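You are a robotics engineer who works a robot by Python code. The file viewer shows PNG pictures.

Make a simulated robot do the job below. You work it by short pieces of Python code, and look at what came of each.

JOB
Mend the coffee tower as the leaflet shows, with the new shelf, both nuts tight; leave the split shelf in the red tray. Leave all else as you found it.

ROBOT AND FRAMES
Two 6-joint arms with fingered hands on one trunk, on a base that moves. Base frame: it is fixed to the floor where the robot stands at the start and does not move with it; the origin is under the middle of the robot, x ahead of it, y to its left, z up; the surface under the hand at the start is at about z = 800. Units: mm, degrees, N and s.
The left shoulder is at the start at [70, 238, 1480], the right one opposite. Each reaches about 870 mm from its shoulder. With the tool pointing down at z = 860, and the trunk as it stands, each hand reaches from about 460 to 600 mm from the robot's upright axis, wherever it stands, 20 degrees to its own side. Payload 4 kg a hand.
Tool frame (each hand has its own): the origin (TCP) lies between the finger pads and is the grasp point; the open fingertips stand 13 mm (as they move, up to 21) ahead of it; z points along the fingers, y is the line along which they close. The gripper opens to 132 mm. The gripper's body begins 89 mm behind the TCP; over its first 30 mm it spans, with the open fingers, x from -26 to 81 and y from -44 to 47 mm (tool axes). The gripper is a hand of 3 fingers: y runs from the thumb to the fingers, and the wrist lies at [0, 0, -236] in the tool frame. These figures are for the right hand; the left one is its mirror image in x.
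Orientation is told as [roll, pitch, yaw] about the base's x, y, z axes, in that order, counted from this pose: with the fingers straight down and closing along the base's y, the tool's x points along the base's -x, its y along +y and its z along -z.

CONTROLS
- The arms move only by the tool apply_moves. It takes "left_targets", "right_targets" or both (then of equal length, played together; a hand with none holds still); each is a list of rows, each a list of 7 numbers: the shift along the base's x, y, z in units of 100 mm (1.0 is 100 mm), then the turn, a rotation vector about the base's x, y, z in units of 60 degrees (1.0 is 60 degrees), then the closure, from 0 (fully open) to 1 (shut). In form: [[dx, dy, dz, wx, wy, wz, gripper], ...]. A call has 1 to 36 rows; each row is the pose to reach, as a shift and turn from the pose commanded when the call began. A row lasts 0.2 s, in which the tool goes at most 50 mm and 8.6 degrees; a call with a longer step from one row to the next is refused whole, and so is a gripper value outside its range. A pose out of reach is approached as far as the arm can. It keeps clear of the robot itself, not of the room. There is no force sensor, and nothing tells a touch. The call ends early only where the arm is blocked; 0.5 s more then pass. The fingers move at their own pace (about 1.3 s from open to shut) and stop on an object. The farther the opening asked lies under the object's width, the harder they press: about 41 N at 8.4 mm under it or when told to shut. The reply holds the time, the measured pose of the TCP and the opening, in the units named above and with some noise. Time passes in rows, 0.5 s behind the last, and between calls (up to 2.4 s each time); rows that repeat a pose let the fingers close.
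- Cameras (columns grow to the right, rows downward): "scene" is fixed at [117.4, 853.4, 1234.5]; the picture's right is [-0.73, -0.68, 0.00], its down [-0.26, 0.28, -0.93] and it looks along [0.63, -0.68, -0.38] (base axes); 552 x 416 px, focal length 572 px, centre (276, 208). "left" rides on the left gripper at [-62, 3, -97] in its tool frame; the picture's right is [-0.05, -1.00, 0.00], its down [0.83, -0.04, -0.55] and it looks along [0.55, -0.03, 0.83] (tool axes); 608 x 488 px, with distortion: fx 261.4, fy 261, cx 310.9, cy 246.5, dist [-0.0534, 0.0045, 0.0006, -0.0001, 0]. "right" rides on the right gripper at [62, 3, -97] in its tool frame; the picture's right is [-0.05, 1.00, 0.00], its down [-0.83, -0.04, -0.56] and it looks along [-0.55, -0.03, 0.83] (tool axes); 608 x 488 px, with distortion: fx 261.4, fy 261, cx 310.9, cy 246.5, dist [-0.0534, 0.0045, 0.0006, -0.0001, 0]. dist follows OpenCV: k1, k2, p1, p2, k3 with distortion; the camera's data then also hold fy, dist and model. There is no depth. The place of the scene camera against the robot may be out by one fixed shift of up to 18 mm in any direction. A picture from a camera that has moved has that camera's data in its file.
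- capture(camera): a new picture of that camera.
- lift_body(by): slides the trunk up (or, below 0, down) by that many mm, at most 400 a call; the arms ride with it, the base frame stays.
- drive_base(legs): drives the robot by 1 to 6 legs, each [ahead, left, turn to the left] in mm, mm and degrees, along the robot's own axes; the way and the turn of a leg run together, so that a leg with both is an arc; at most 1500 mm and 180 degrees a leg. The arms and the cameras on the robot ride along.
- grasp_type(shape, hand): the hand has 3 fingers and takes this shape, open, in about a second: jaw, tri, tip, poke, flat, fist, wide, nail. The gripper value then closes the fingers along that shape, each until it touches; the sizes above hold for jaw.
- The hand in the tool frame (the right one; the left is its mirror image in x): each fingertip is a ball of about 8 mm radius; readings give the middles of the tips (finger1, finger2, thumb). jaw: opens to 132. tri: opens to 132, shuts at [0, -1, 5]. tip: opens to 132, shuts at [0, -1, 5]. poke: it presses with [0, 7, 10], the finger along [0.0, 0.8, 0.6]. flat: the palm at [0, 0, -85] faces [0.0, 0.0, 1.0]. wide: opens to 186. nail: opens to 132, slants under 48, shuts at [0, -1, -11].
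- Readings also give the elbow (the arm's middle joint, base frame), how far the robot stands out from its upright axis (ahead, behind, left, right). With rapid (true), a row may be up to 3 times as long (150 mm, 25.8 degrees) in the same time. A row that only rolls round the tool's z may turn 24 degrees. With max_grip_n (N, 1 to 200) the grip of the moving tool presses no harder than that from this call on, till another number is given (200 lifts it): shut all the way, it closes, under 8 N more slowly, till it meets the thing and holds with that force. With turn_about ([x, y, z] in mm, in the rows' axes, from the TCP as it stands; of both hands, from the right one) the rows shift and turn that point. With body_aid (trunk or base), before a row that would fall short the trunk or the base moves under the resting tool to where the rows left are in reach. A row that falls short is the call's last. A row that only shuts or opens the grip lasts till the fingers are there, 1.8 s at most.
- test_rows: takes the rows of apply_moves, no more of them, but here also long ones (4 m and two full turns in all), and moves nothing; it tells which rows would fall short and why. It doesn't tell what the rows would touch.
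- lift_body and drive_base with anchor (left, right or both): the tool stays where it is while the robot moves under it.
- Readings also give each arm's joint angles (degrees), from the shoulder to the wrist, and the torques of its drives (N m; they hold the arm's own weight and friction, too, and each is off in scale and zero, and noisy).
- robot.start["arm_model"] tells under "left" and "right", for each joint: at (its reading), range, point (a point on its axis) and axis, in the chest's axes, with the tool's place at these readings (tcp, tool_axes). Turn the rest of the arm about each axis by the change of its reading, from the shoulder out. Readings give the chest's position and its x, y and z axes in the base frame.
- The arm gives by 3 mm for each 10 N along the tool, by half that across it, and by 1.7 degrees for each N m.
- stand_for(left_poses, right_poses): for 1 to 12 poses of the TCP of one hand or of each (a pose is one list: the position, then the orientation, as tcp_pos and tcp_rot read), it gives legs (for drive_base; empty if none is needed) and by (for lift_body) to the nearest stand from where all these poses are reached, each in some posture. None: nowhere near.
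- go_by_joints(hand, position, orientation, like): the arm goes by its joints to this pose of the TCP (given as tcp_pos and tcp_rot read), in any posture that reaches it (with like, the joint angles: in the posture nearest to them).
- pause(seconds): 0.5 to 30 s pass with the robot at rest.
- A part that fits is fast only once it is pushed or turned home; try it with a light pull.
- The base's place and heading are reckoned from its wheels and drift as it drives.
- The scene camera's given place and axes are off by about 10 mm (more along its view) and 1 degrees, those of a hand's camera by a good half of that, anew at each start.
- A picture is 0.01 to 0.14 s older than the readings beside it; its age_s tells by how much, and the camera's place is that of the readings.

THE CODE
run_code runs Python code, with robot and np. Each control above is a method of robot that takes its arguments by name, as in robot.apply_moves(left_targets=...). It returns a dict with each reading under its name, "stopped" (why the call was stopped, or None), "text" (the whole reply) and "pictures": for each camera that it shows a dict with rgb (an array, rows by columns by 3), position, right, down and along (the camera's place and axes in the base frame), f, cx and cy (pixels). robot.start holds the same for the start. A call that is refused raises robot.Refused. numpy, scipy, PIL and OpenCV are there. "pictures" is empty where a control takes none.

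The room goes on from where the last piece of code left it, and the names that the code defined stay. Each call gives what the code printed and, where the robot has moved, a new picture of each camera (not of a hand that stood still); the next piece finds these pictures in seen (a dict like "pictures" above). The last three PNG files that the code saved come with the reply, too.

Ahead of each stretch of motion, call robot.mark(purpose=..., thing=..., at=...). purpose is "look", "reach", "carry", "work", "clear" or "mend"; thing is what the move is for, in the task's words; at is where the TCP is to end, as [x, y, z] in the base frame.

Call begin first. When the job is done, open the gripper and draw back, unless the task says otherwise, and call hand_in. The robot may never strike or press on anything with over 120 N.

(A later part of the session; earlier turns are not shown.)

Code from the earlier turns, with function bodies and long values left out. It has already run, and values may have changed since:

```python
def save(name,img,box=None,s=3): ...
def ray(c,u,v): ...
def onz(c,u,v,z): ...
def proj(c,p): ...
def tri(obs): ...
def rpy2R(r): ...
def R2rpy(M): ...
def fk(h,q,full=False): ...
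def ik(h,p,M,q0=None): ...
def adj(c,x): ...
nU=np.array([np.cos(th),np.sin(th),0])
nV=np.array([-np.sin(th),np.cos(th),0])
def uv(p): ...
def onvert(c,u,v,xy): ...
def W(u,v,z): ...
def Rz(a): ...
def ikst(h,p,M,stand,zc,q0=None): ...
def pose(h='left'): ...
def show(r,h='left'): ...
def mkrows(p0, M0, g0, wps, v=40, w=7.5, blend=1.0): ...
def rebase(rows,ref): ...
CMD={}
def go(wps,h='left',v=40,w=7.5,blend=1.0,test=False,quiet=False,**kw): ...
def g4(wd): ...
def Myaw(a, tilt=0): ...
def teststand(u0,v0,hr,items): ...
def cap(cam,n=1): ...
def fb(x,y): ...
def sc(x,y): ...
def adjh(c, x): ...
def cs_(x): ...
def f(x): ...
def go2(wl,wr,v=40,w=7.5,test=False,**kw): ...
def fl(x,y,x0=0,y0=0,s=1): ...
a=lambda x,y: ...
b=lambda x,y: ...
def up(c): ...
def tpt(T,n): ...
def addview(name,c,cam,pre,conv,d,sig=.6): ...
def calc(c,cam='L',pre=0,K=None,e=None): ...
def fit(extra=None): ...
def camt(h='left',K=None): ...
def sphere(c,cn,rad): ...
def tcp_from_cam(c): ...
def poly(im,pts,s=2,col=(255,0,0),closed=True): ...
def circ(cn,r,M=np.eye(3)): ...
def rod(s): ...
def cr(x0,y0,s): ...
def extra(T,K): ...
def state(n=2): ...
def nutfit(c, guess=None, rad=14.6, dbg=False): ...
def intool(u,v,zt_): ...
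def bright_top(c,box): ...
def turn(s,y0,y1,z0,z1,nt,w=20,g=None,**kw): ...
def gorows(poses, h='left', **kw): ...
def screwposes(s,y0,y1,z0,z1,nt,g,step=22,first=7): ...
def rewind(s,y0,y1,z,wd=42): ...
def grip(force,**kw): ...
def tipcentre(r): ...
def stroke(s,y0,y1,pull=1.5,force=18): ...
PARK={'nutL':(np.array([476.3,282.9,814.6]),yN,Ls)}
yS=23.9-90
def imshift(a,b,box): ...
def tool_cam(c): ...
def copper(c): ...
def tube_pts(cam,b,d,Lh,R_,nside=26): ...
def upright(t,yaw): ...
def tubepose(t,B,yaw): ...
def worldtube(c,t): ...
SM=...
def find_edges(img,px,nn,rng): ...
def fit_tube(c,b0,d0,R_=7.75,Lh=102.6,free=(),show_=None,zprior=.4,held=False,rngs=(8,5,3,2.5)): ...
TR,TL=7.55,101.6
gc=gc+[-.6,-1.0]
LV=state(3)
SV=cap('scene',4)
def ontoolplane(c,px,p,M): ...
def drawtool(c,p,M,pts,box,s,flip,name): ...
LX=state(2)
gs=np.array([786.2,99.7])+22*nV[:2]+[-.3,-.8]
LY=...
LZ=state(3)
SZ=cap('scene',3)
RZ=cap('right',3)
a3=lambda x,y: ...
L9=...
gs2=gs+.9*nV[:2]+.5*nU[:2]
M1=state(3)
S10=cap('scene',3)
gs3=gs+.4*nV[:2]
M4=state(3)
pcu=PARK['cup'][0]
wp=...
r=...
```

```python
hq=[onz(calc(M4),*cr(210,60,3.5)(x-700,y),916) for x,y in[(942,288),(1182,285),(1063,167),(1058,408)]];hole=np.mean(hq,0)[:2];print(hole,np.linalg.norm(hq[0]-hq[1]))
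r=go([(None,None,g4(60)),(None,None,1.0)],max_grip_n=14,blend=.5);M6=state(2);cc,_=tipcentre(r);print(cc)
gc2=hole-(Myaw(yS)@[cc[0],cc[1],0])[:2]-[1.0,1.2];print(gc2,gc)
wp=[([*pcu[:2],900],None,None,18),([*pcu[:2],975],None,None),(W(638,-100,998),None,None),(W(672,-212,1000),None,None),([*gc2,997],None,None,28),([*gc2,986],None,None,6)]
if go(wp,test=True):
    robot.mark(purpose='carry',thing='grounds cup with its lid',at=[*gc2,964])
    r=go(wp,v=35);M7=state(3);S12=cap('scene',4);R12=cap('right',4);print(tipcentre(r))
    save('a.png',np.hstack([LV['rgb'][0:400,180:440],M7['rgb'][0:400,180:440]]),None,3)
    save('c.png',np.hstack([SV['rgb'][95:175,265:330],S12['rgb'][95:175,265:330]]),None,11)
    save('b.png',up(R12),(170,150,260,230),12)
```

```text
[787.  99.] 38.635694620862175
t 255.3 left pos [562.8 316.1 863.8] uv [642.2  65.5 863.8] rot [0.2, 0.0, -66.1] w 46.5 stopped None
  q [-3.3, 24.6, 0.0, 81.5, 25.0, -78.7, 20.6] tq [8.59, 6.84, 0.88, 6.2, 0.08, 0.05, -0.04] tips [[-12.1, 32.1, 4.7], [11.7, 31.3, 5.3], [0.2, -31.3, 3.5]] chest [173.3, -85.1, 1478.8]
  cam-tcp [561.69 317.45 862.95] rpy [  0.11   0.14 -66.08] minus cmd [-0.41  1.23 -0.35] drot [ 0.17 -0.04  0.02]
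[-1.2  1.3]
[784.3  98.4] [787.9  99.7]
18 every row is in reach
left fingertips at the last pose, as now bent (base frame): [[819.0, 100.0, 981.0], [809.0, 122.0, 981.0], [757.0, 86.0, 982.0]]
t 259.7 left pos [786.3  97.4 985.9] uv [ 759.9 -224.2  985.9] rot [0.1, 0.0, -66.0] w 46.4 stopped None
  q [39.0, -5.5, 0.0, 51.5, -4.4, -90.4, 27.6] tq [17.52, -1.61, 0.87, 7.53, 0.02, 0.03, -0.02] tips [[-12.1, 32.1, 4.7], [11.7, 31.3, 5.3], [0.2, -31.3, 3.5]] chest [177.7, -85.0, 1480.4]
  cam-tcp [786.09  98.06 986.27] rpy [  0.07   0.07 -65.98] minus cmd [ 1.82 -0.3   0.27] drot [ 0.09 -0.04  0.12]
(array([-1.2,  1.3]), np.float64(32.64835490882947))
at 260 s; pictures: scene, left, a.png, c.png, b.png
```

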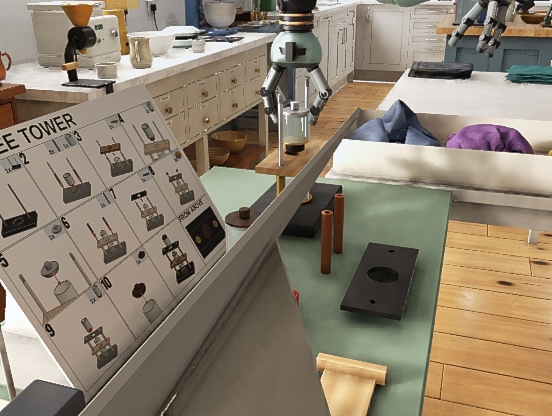

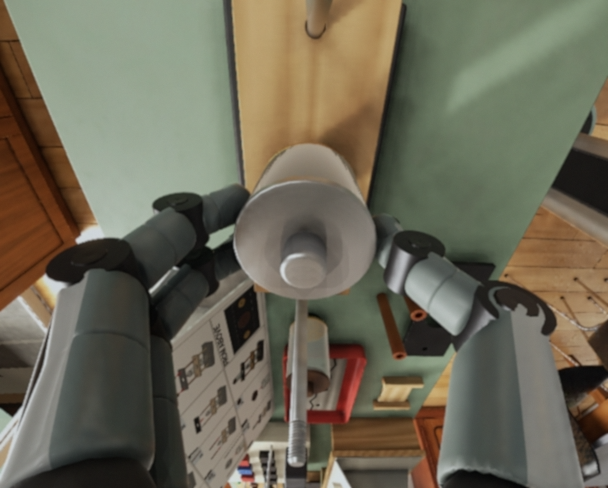

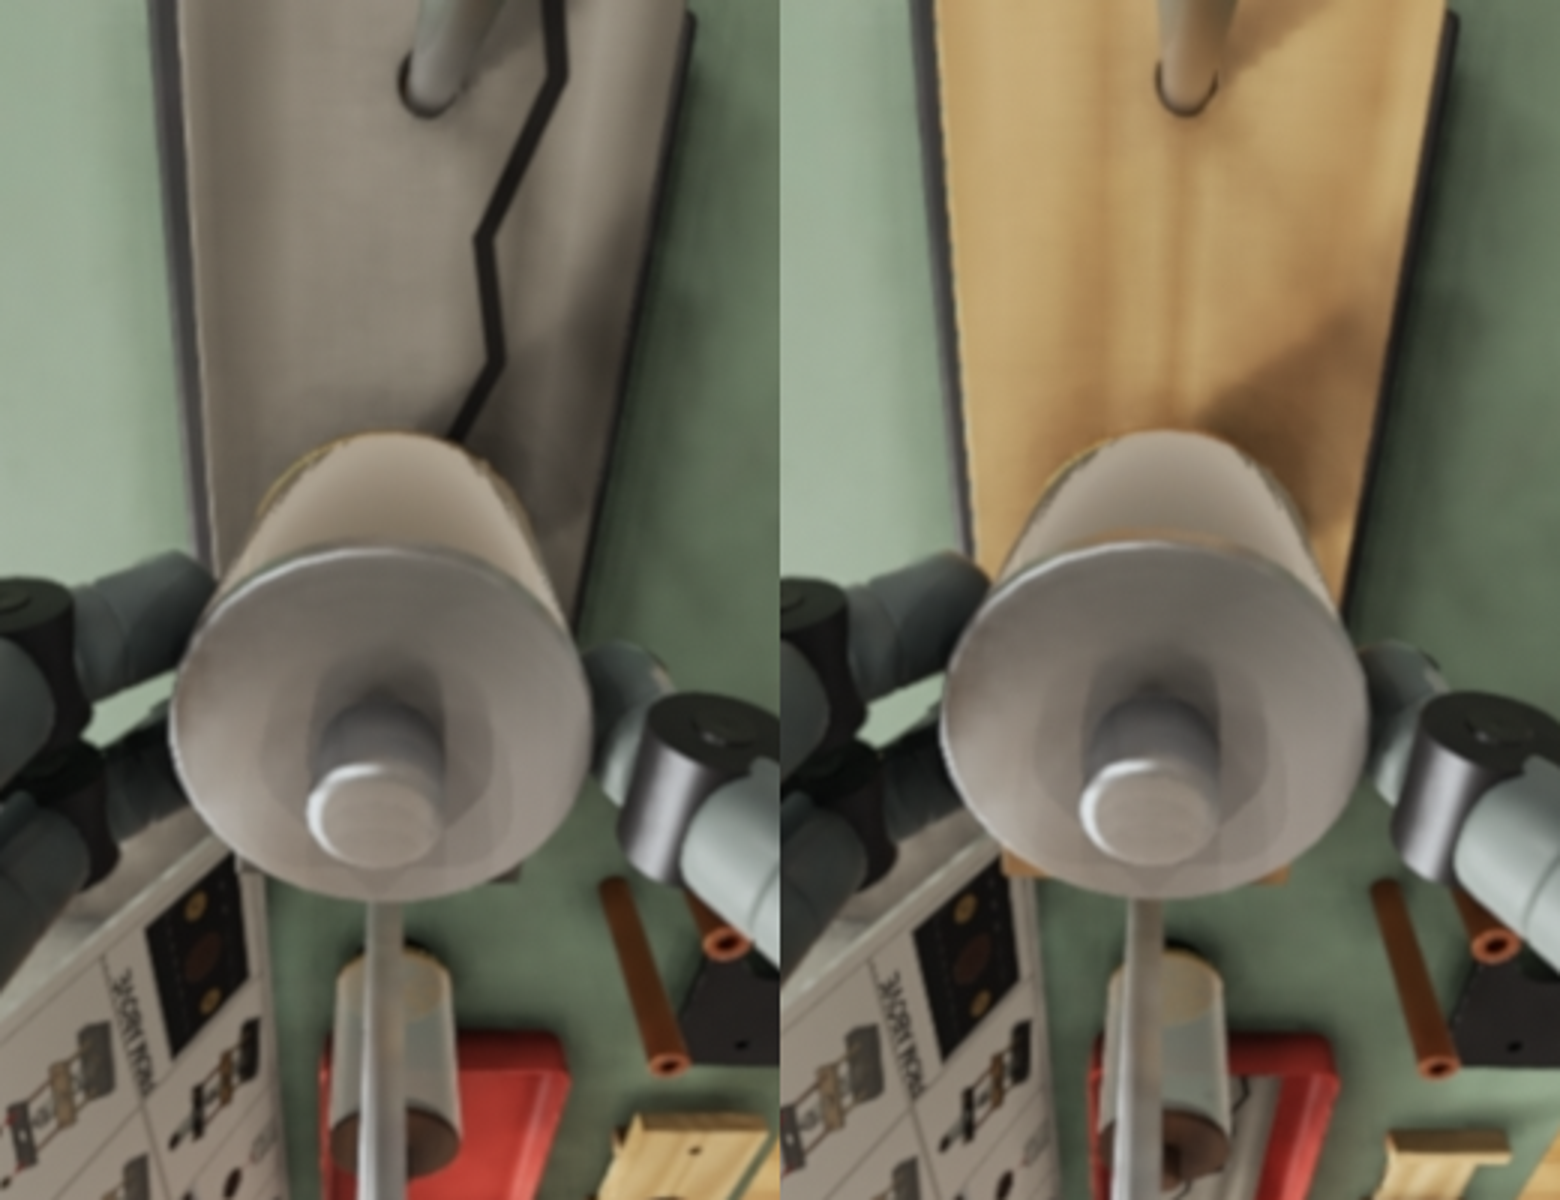

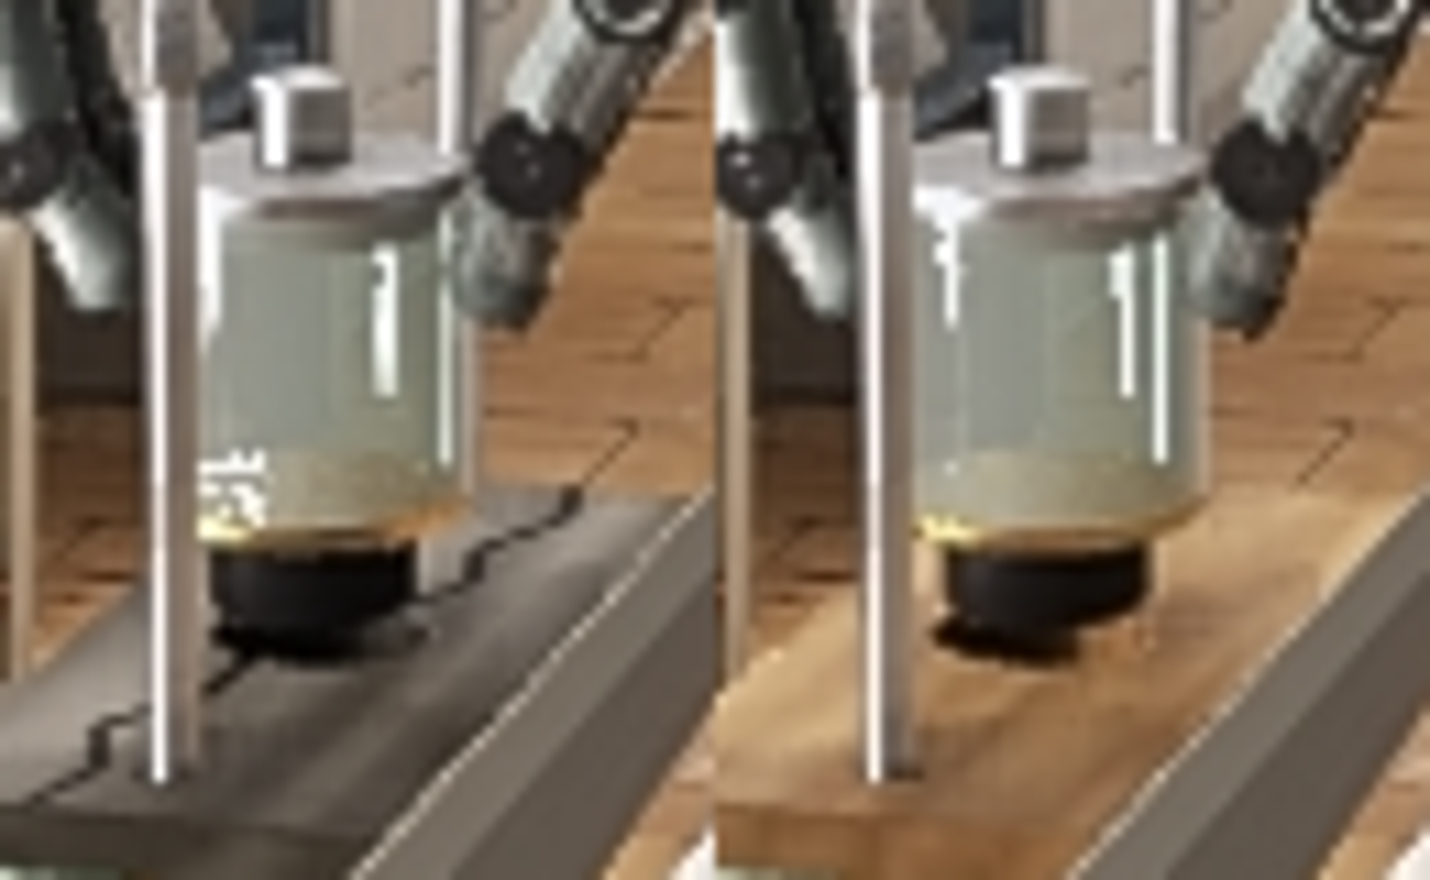

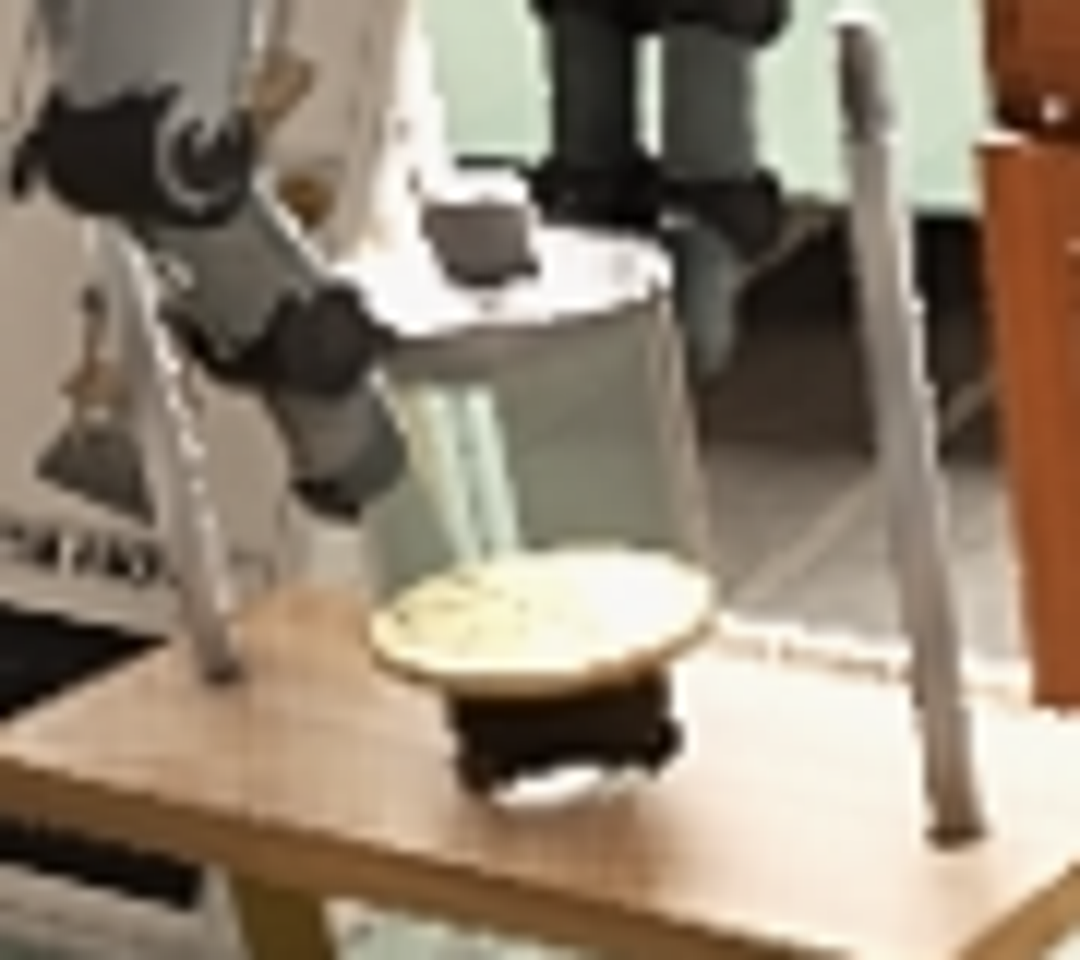

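```python
gc3=gc2+[.3,.3]
r=go([([*gc3,975],None,None,4),([*gc3,963.3],None,None,4)],blend=.6);M8=state(3);S13=cap('scene',4)
print(imshift(M7,M8,(260,200,360,310)))
save('c.png',np.hstack([SM['rgb'][95:175,265:330],S13['rgb'][95:175,265:330]]),None,11)
```

```text
t 261.3 left pos [785.6  99.  964.2] uv [ 759.9 -222.5  964.2] rot [0.3, 0.0, -66.0] w 46.4 stopped None
  q [39.7, -5.3, 0.0, 46.4, -4.2, -85.8, 27.9] tq [16.57, -1.37, 0.85, 5.77, 0.15, 0.09, 0.01] tips [[-12.1, 32.1, 4.7], [11.7, 31.3, 5.3], [0.2, -31.3, 3.5]] chest [175.5, -85.9, 1478.8]
  cam-tcp [785.88  98.52 964.77] rpy [  0.35   0.08 -66.06] minus cmd [ 1.32 -0.14  1.47] drot [ 0.22 -0.29  0.04]
[0.1599999964237213, 0.9200000166893005]
at 261 s; pictures: scene, left, c.png
```

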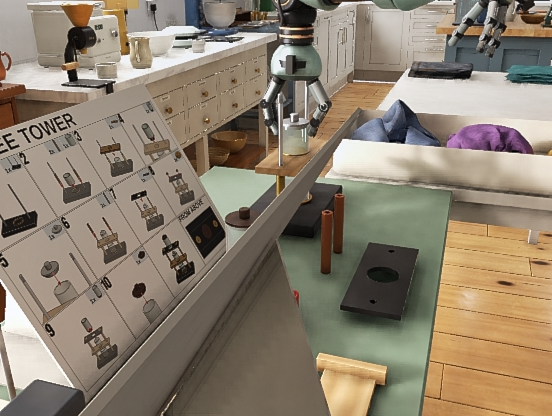

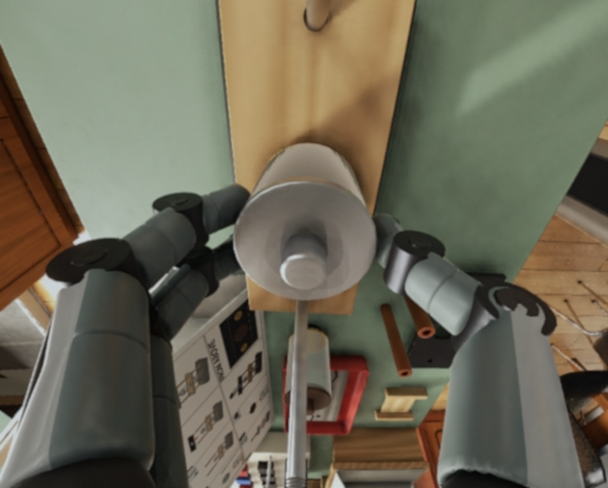

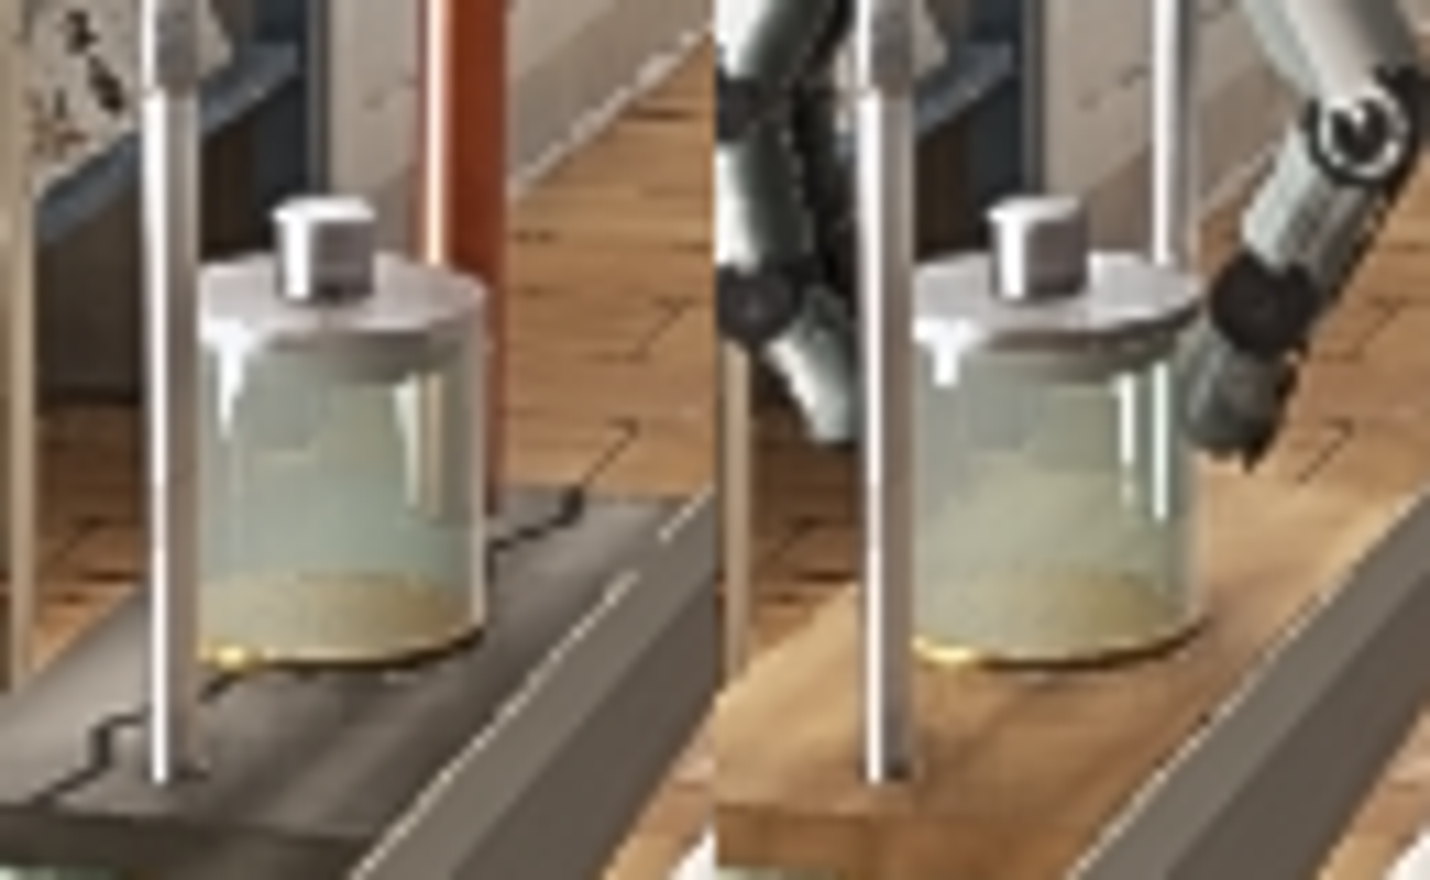

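```python
robot.mark(purpose='clear',thing='grounds cup',at=[*gc3,1015])
r=gorows([(np.r_[gc3,964.3],Myaw(yS),g4(56)),(np.r_[gc3,964.6],Myaw(yS),g4(72))])
Mt3=upright((None,np.array([0,np.sin(np.radians(3.5)),-np.cos(np.radians(3.5))])),yS)
def tubegrip(xy,z,off=(.4,1.5)): return np.r_[np.array(xy[:2])-off,z-4]-Mt3@[-.4,2.8,4]
pg=tubegrip(PARK['spR'][0],872.5);print(pg)
wp=[(np.r_[gc3,1015],None,None,22),(W(675,-195,1012),None,g4(56)),(pg+[0,0,75],Mt3,g4(42)),(pg,None,g4(38),20)]
if go(wp,test=True):
    robot.mark(purpose='reach',thing='right copper spacer',at=list(pg))
    r=go(wp,v=38);M9=state(3);S14=cap('scene',3)
    Mv=tcp_from_cam(M9)[1].T@[0,0,1.]
    t9=fit_tube(M9,[-.4,-1.5,75],Mv,TR,TL,show_='a.png');worldtube(M9,t9)
```

```text
[615.4 180.2 872.3]
14 every row is in reach
left fingertips at the last pose, as now bent (base frame): [[661.0, 187.0, 870.0], [651.0, 209.0, 870.0], [575.0, 162.0, 865.0]]
t 266.6 left pos [617.4 180.6 873. ] uv [638.2 -80.6 873. ] rot [3.6, 0.2, -66.1] w 38.4 stopped None
  q [2.9, 3.5, 0.0, 83.0, 1.9, -82.6, 23.9] tq [9.1, 1.81, 0.81, 6.41, 0.15, 0.11, -0.03] tips [[-11.4, 26.6, 6.1], [11.3, 27.8, 5.3], [0.1, -28.7, 4.7]] chest [174.7, -85.2, 1479.4]
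  cam-tcp [615.9  181.11 873.56] rpy [  3.6    0.33 -66.01] minus cmd [0.51 0.9  1.24] drot [0.34 0.04 0.09]
bottom [-0.01 -2.44 75.53] lean (top toward x,y) [0.39 3.38] at grip [0.47 1.78] R,L [  7.55 101.59] inl 66 / 73
  world bottom [617.85 182.43 798.03] lean u,v [-0.23  0.06]
at 267 s; pictures: scene, left, a.png
```

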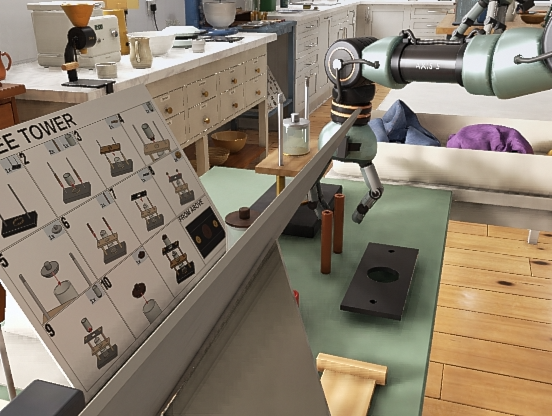

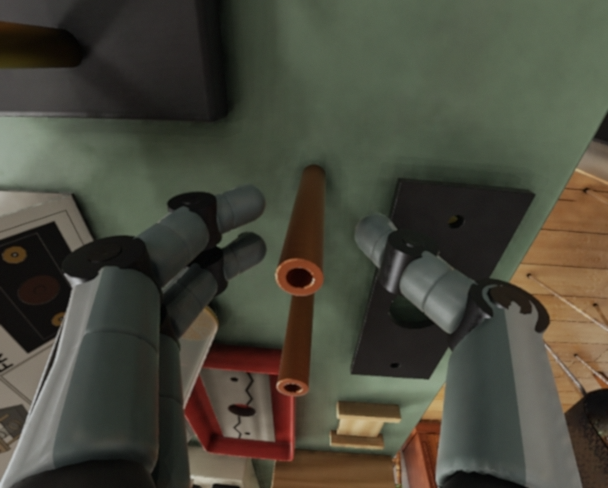

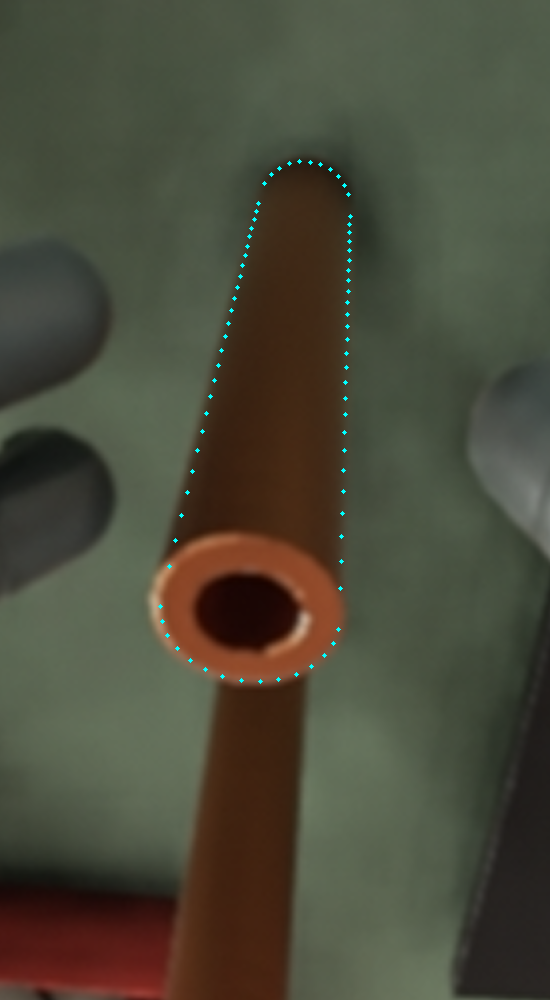

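```python
pg2=pg+.7*nV-.7*nU
r=go([(pg2,None,g4(24),2),(None,None,1.0)],max_grip_n=10,blend=.5);N1=state(3);print(tipcentre(r))
t1=fit_tube(N1,t9[0],t9[1],TR,TL,held=True);worldtube(N1,t1)
RT={'R':np.array([817.6,29.0]),'L':np.array([754.6,171.5])}
pa,Ma=tubepose(t1,[*(RT['R']-[.3,1.0]),1049],yS);print(pa,R2rpy(Ma))
wp=[(pg2+[0,0,45],None,None,18),([675,140,1015],None,None),([738,100,1090],None,None),([785,58,1130],Ma,None),(pa+[0,0,5],None,None,20),(pa,None,None,4)]
if go(wp,test=True):
    robot.mark(purpose='carry',thing='right copper spacer',at=[815,28,990])
    r=go(wp,v=35);N2=state(4);S15=cap('scene',5);R15=cap('right',5)
    t2=fit_tube(N2,t1[0],t1[1],TR,TL,held=True,show_='a.png');worldtube(N2,t2)
    save('c.png',S15['rgb'],(285,10,335,110),12)
    save('b.png',up(R15),(200,50,280,170),10)
```

```text
t 269.1 left pos [615.  179.9 871.7] uv [635.7 -80.3 871.7] rot [3.5, 0.2, -66.1] w 9.1 stopped None
  q [2.6, 3.6, 0.0, 83.3, 1.9, -82.7, 23.9] tq [9.79, 1.25, 1.03, 6.89, 0.07, 0.0, -0.02] tips [[-11.7, 12.0, 5.3], [11.9, 8.6, 3.7], [-0.7, -11.7, 2.6]] chest [174.9, -85.1, 1479.4]
  cam-tcp [615.27 183.09 872.72] rpy [  3.47   0.3  -66.06] minus cmd [0.8  2.52 0.4 ] drot [0.26 0.15 0.04]
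(array([-1. ,  2.6]), np.float64(14.259743448012134))
bottom [-1.2  -2.09 75.32] lean (top toward x,y) [1.11 3.86] at grip [0.17 2.72] R,L [  7.55 101.6 ] inl 48 / 61
  world bottom [617.85 183.36 797.41] lean u,v [0.38 0.81]
[ 814.7   26.6 1124.3] [  3.9   1.1 -66.1]
16 every row is in reach
left fingertips at the last pose, as now bent (base frame): [[832.0, 21.0, 1120.0], [819.0, 41.0, 1121.0], [805.0, 22.0, 1120.0]]
t 272.7 left pos [ 815.3   25.7 1124. ] uv [ 757.9 -301.5 1124. ] rot [4.1, 1.2, -66.2] w 8.3 stopped None
  q [48.1, -15.2, 0.0, 58.7, -13.8, -104.5, 31.5] tq [18.37, -2.36, 0.88, 7.4, 0.11, 0.12, -0.04] tips [[-12.0, 11.3, 5.4], [11.9, 8.6, 3.7], [-0.2, -10.6, 4.0]] chest [176.1, -86.1, 1479.1]
  cam-tcp [ 816.26   26.71 1124.63] rpy [  4.08   1.27 -66.07] minus cmd [1.58 0.14 0.34] drot [ 0.24 -0.13 -0.01]
bottom [-0.51 -1.84 75.65] lean (top toward x,y) [0.47 3.87] at grip [0.08 3.  ] R,L [  7.55 101.6 ] inl 39 / 50
  world bottom [ 819.02   29.22 1049.05] lean u,v [-0.21 -0.8 ]
at 273 s; pictures: scene, left, a.png, c.png, b.png
```

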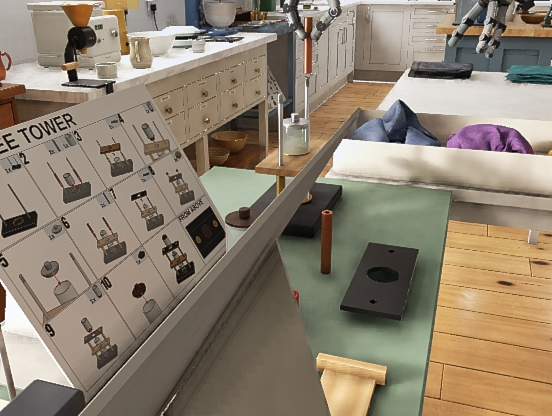

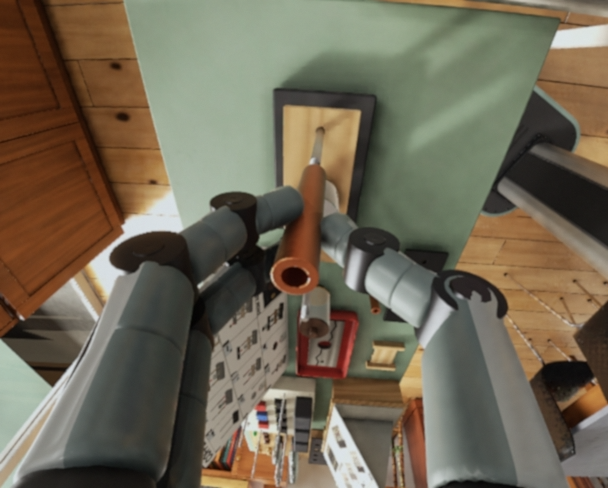

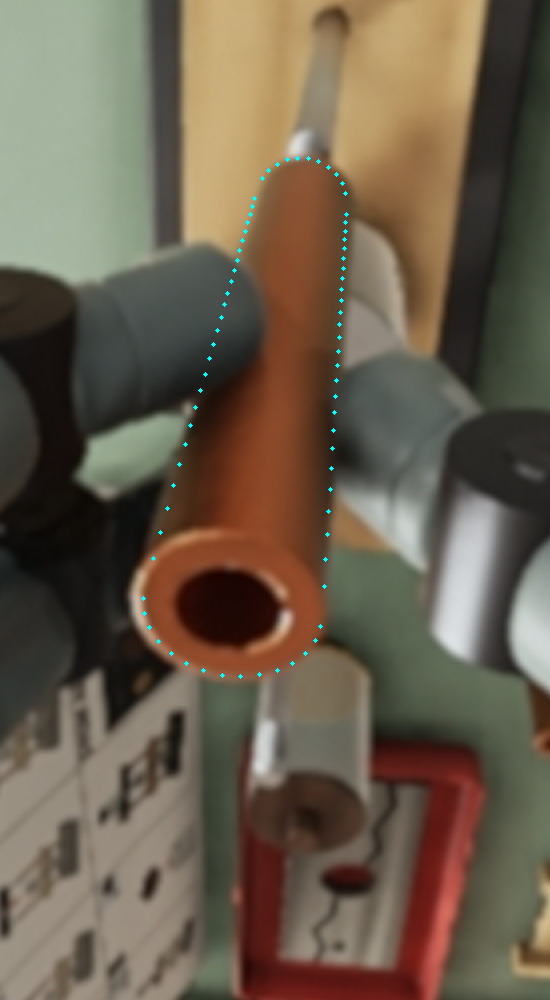

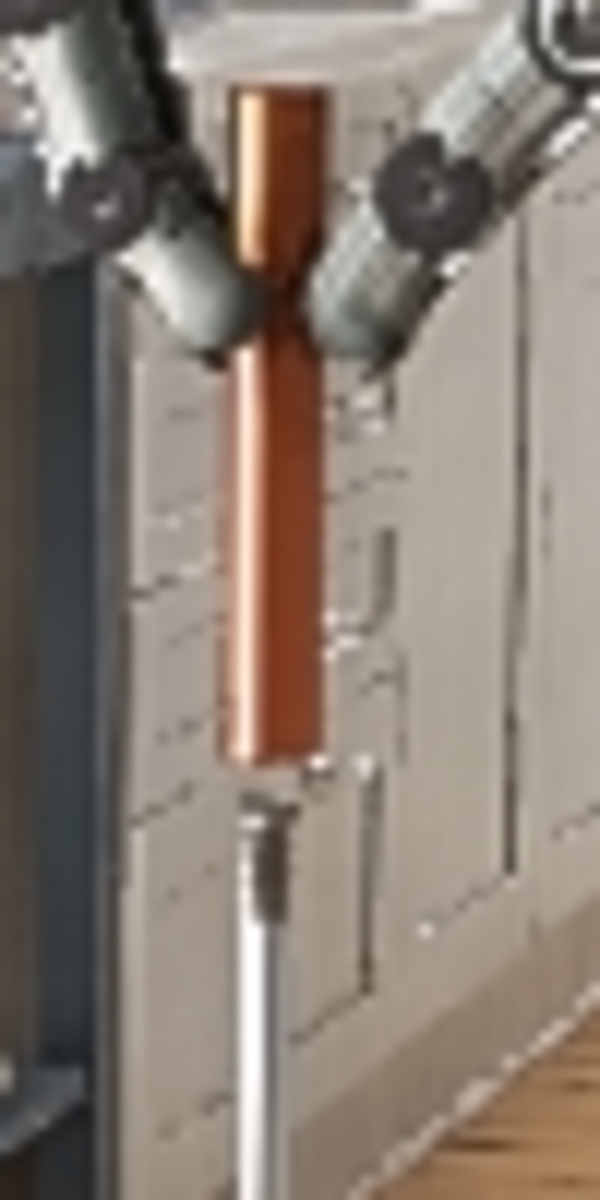

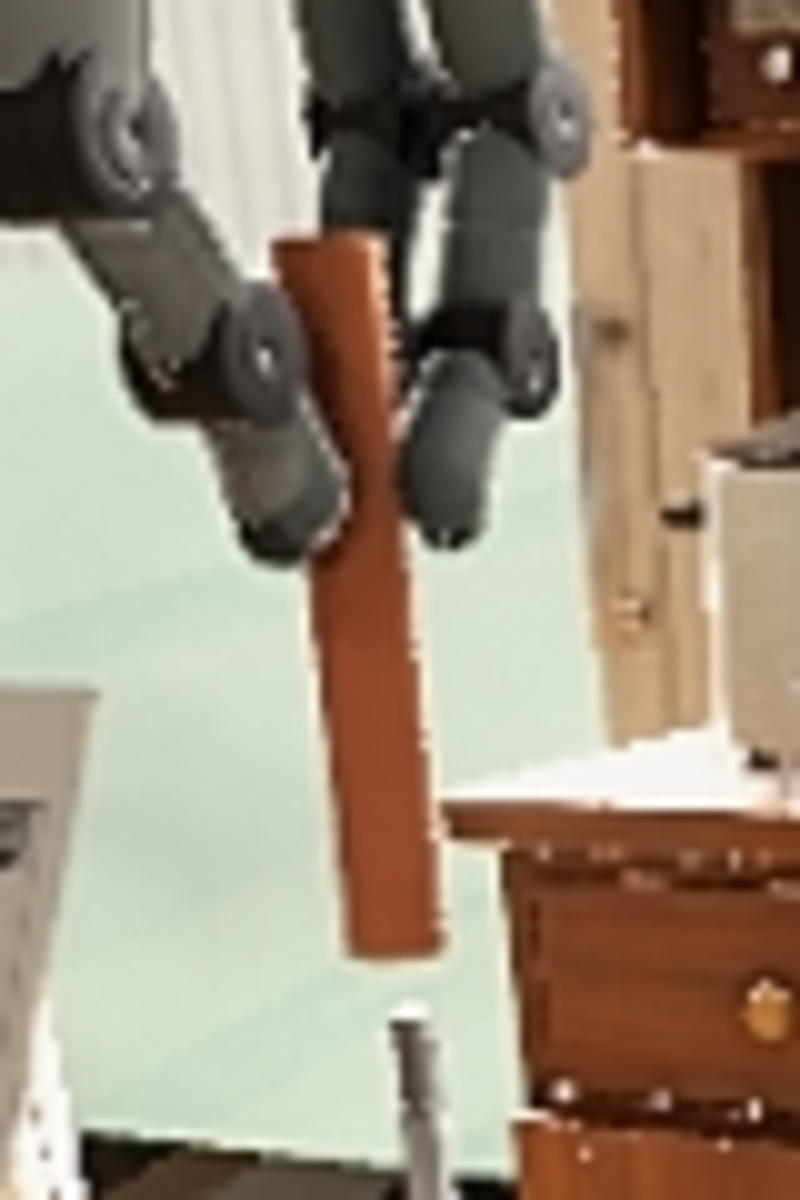

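```python
pb=pa+.75*nU-.9*nV
r=go([(pb+[0,0,-3],None,None,2),(pb+[0,0,-16],None,None,2.5)],blend=.5);N3=state(3);S16=cap('scene',4);R16=cap('right',4)
t3=fit_tube(N3,t2[0],t2[1],TR,TL,held=True,show_='a.png');worldtube(N3,t3)
save('c.png',np.hstack([S16['rgb'][10:110,285:335],up(R16)[70:170,210:270]]),None,11)
```

```text
t 274.5 left pos [ 815.9   26.2 1107.1] uv [ 758.7 -301.3 1107.1] rot [4.2, 1.1, -66.2] w 8.3 stopped None
  q [47.5, -15.0, 0.0, 56.8, -13.6, -102.0, 31.8] tq [18.69, -2.38, 0.77, 7.29, 0.03, 0.08, -0.05] tips [[-12.0, 11.3, 5.4], [11.9, 8.6, 3.7], [-0.2, -10.6, 4.0]] chest [176.1, -86.2, 1479.1]
  cam-tcp [ 816.48   26.79 1109.06] rpy [  4.1    1.2  -66.01] minus cmd [0.75 0.76 0.76] drot [ 0.19 -0.18  0.05]
bottom [-0.41 -1.87 75.77] lean (top toward x,y) [0.44 3.84] at grip [0.14 2.95] R,L [  7.55 101.6 ] inl 38 / 48
  world bottom [ 819.25   29.32 1033.35] lean u,v [-0.26 -0.76]
at 275 s; pictures: scene, left, a.png, c.png
```

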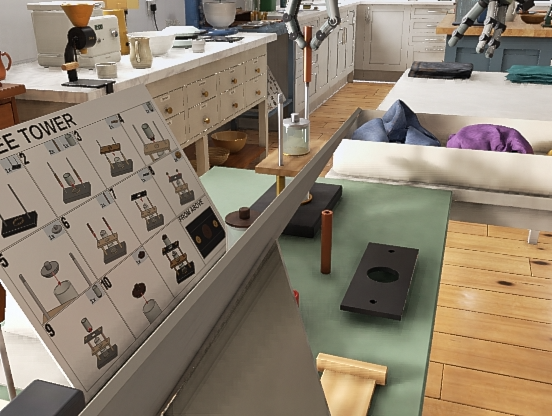

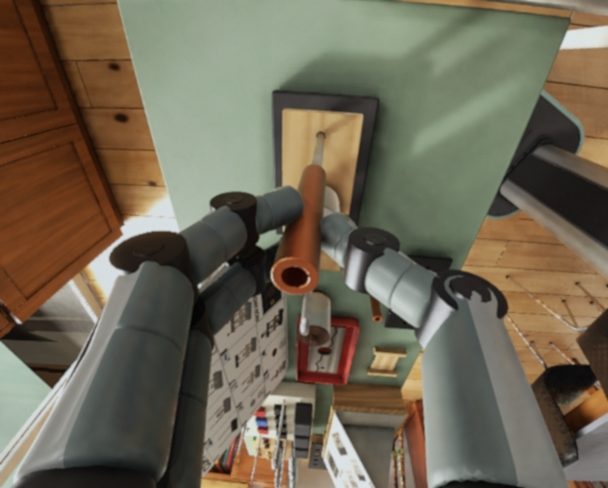

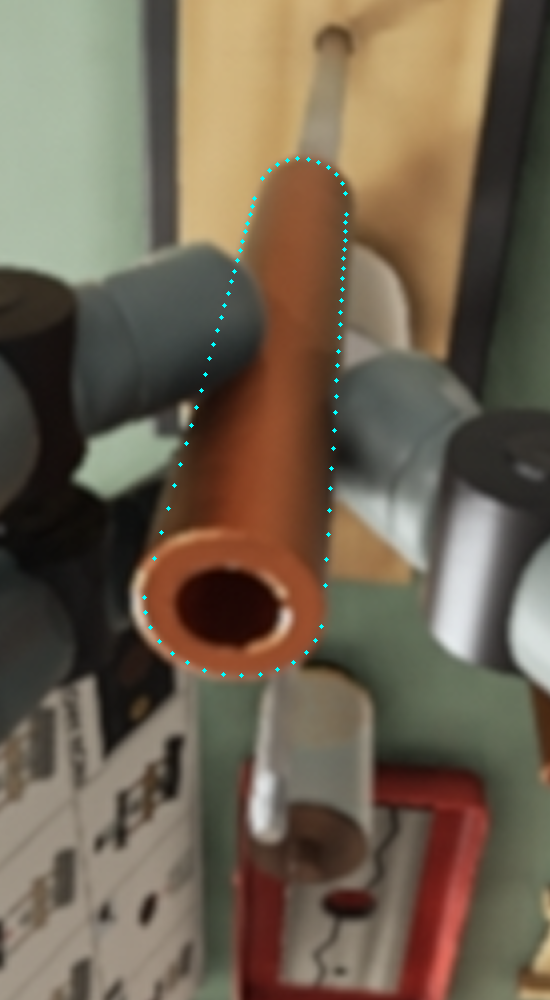

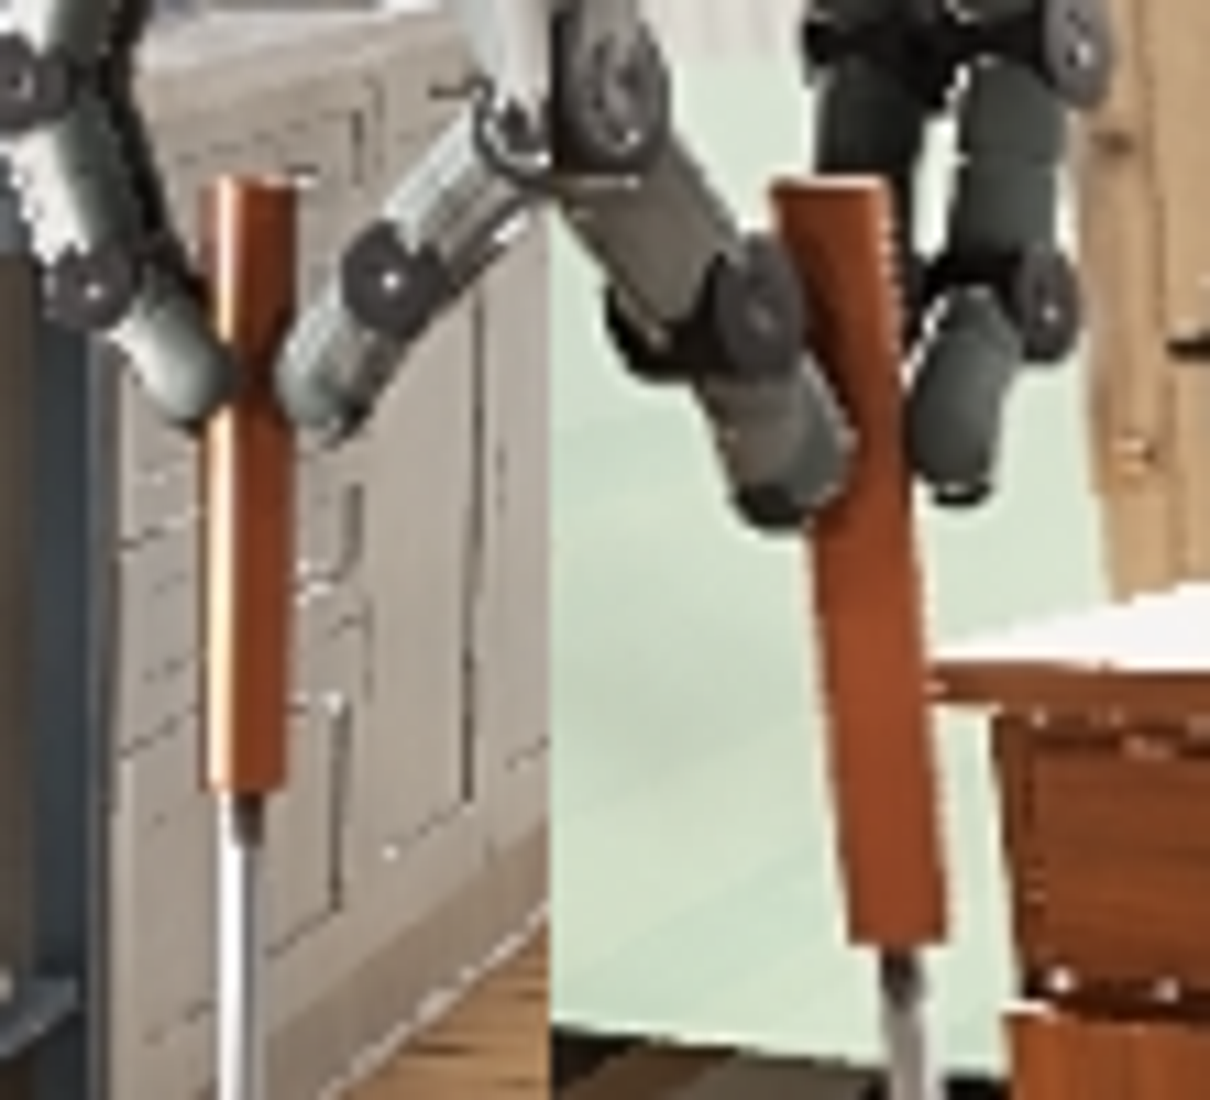

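```python
pf=np.array([814.5,26.6,988.8])
wp=[([815.2,26.6,1070],None,None,12),([*pf[:2],998],None,None,16),(pf,None,None,4)]
if go(wp,test=True):
    r=go(wp);N4=state(3);S17=cap('scene',4);R17=cap('right',3)
    t4=fit_tube(N4,t3[0],t3[1],TR,TL,held=True);worldtube(N4,t4)
    save('c.png',np.hstack([SM['rgb'][70:175,275:335],S17['rgb'][70:175,275:335]]),None,10)
    save('b.png',up(R17),(190,110,290,240),8)
```

```text
12 every row is in reach
left fingertips at the last pose, as now bent (base frame): [[830.0, 20.0, 984.0], [819.0, 42.0, 986.0], [805.0, 22.0, 985.0]]
t 277.3 left pos [816.4  26.8 990.3] uv [ 759.4 -301.   990.3] rot [4.2, 1.2, -66.0] w 7.2 stopped None
  q [48.5, -12.8, 0.0, 33.7, -11.9, -80.1, 35.4] tq [16.84, -2.2, 0.75, 5.77, 0.23, 0.35, 0.02] tips [[-12.0, 11.3, 5.4], [11.5, 8.1, 3.4], [-0.2, -10.6, 4.0]] chest [174.5, -86.6, 1479.9]
  cam-tcp [815.63  26.55 990.54] rpy [  4.22   1.18 -66.05] minus cmd [ 1.13 -0.05  1.74] drot [ 0.21 -0.3   0.  ]
bottom [-9.05 -2.1  76.08] lean (top toward x,y) [6.9  3.87] at grip [-0.37  2.76] R,L [  7.55 101.6 ] inl 18 / 26
  world bottom [821.86  21.14 914.34] lean u,v [-0.4   5.66]
at 277 s; pictures: scene, left, c.png, b.png
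```

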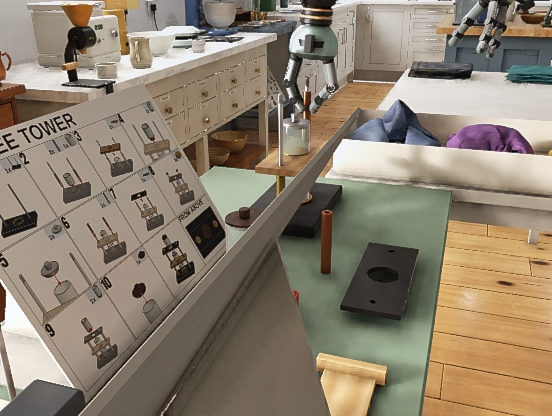

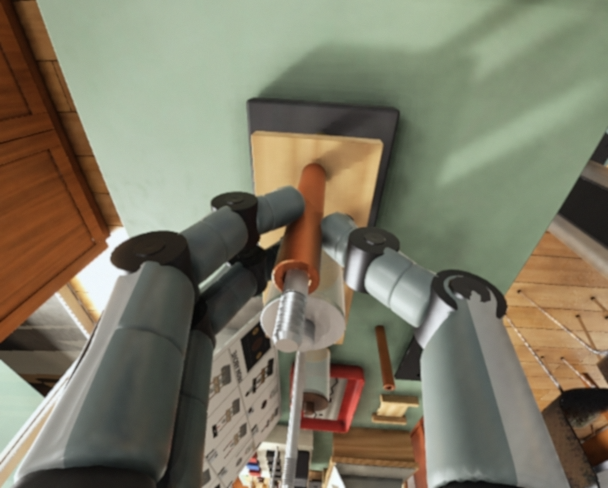

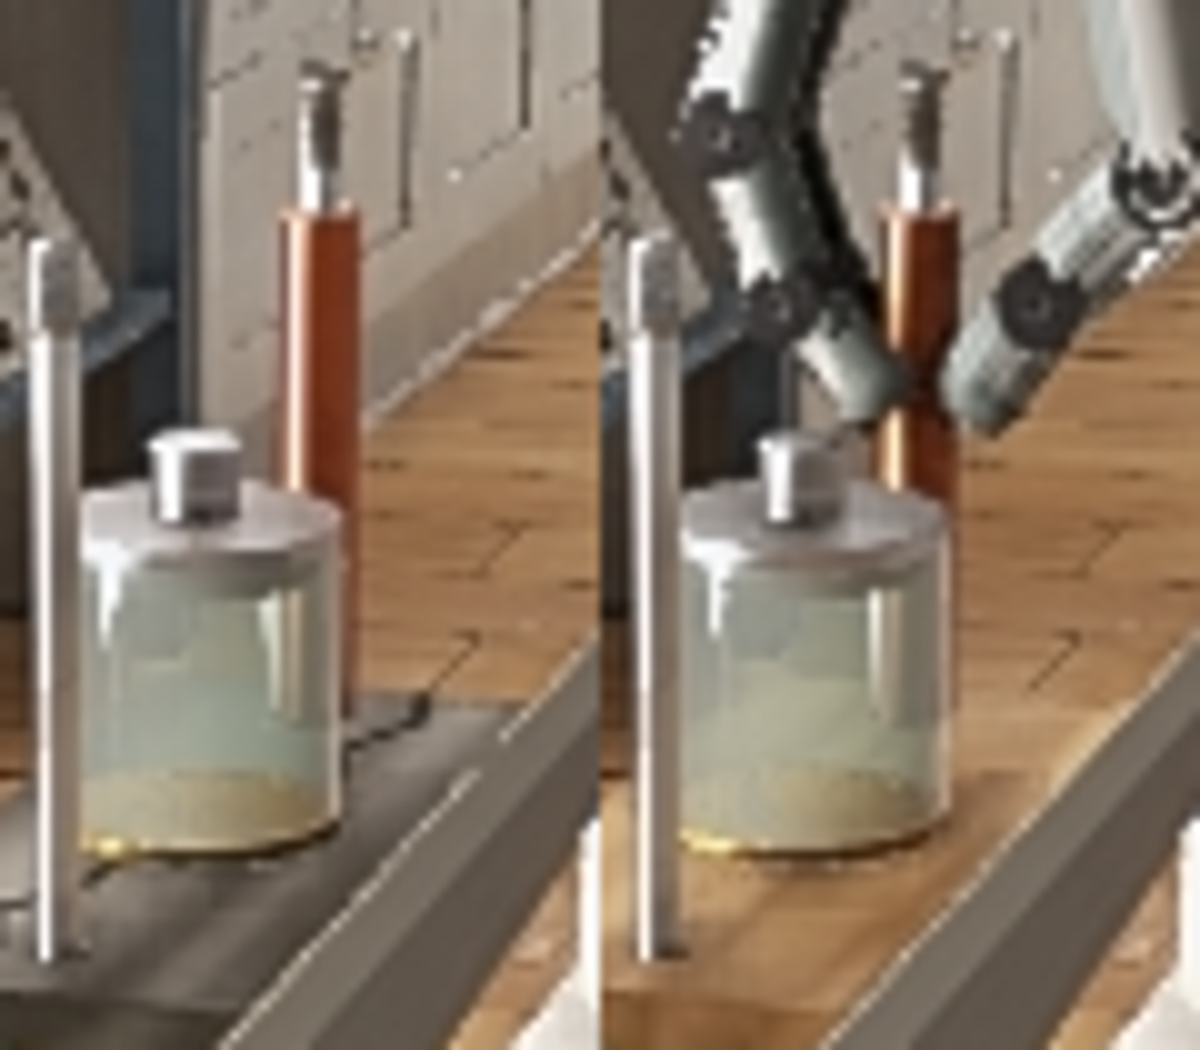

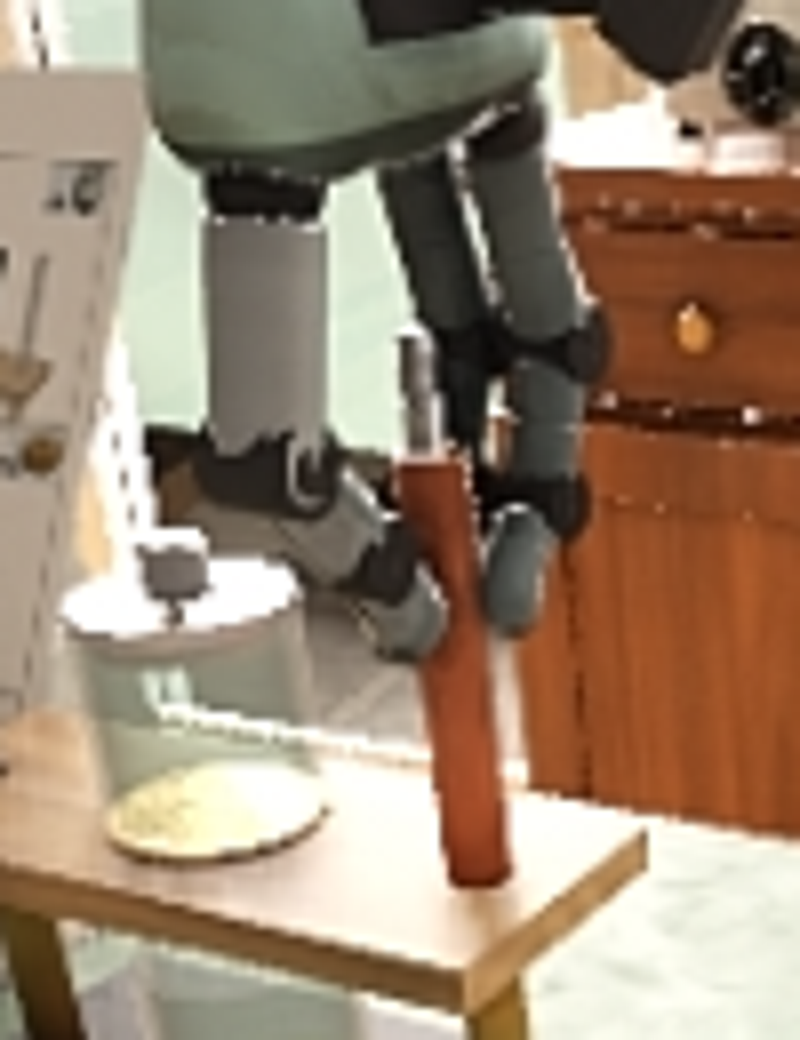

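```python
import inspect
print(PARK['spL'][0],PARK['spR'][0], Mv, TR, TL, R2rpy(Mt3))
p0,M0=CMD['left'];print(p0,R2rpy(M0))
pgL=tubegrip(PARK['spL'][0],850.5);print(pgL)
ax=M0[:,2]
wp=[(p0,M0,g4(16)),(p0,M0,g4(40)),(np.r_[p0[:2],1074],M0,None,30),((790,55,1082),None,None),((738,100,1070),None,None),((660,175,1010),Mt3,None),(pgL+[0,0,85],Mt3,None),(pgL+[0,0,75],Mt3,None)]
go(wp,test=True)
c=cap('scene',2);save('s.png',c['rgb'],None,2)
c=cap('left',2);save('l.png',up(c),None,1.5)
```

```text
[591.3 249.1 796.9] [618.7 182.6 797.2] [ 0.   0.1 -1. ] 7.55 101.6 [  3.5   0.  -66.1]
[814.5  26.6 988.8] [  3.9   1.1 -66.1]
[587.9 246.7 850.3]
16 every row is in reach
left fingertips at the last pose, as now bent (base frame): [[604.0, 240.0, 921.0], [591.0, 261.0, 922.0], [579.0, 242.0, 921.0]]
at 277 s; pictures: scene, s.png, l.png
```

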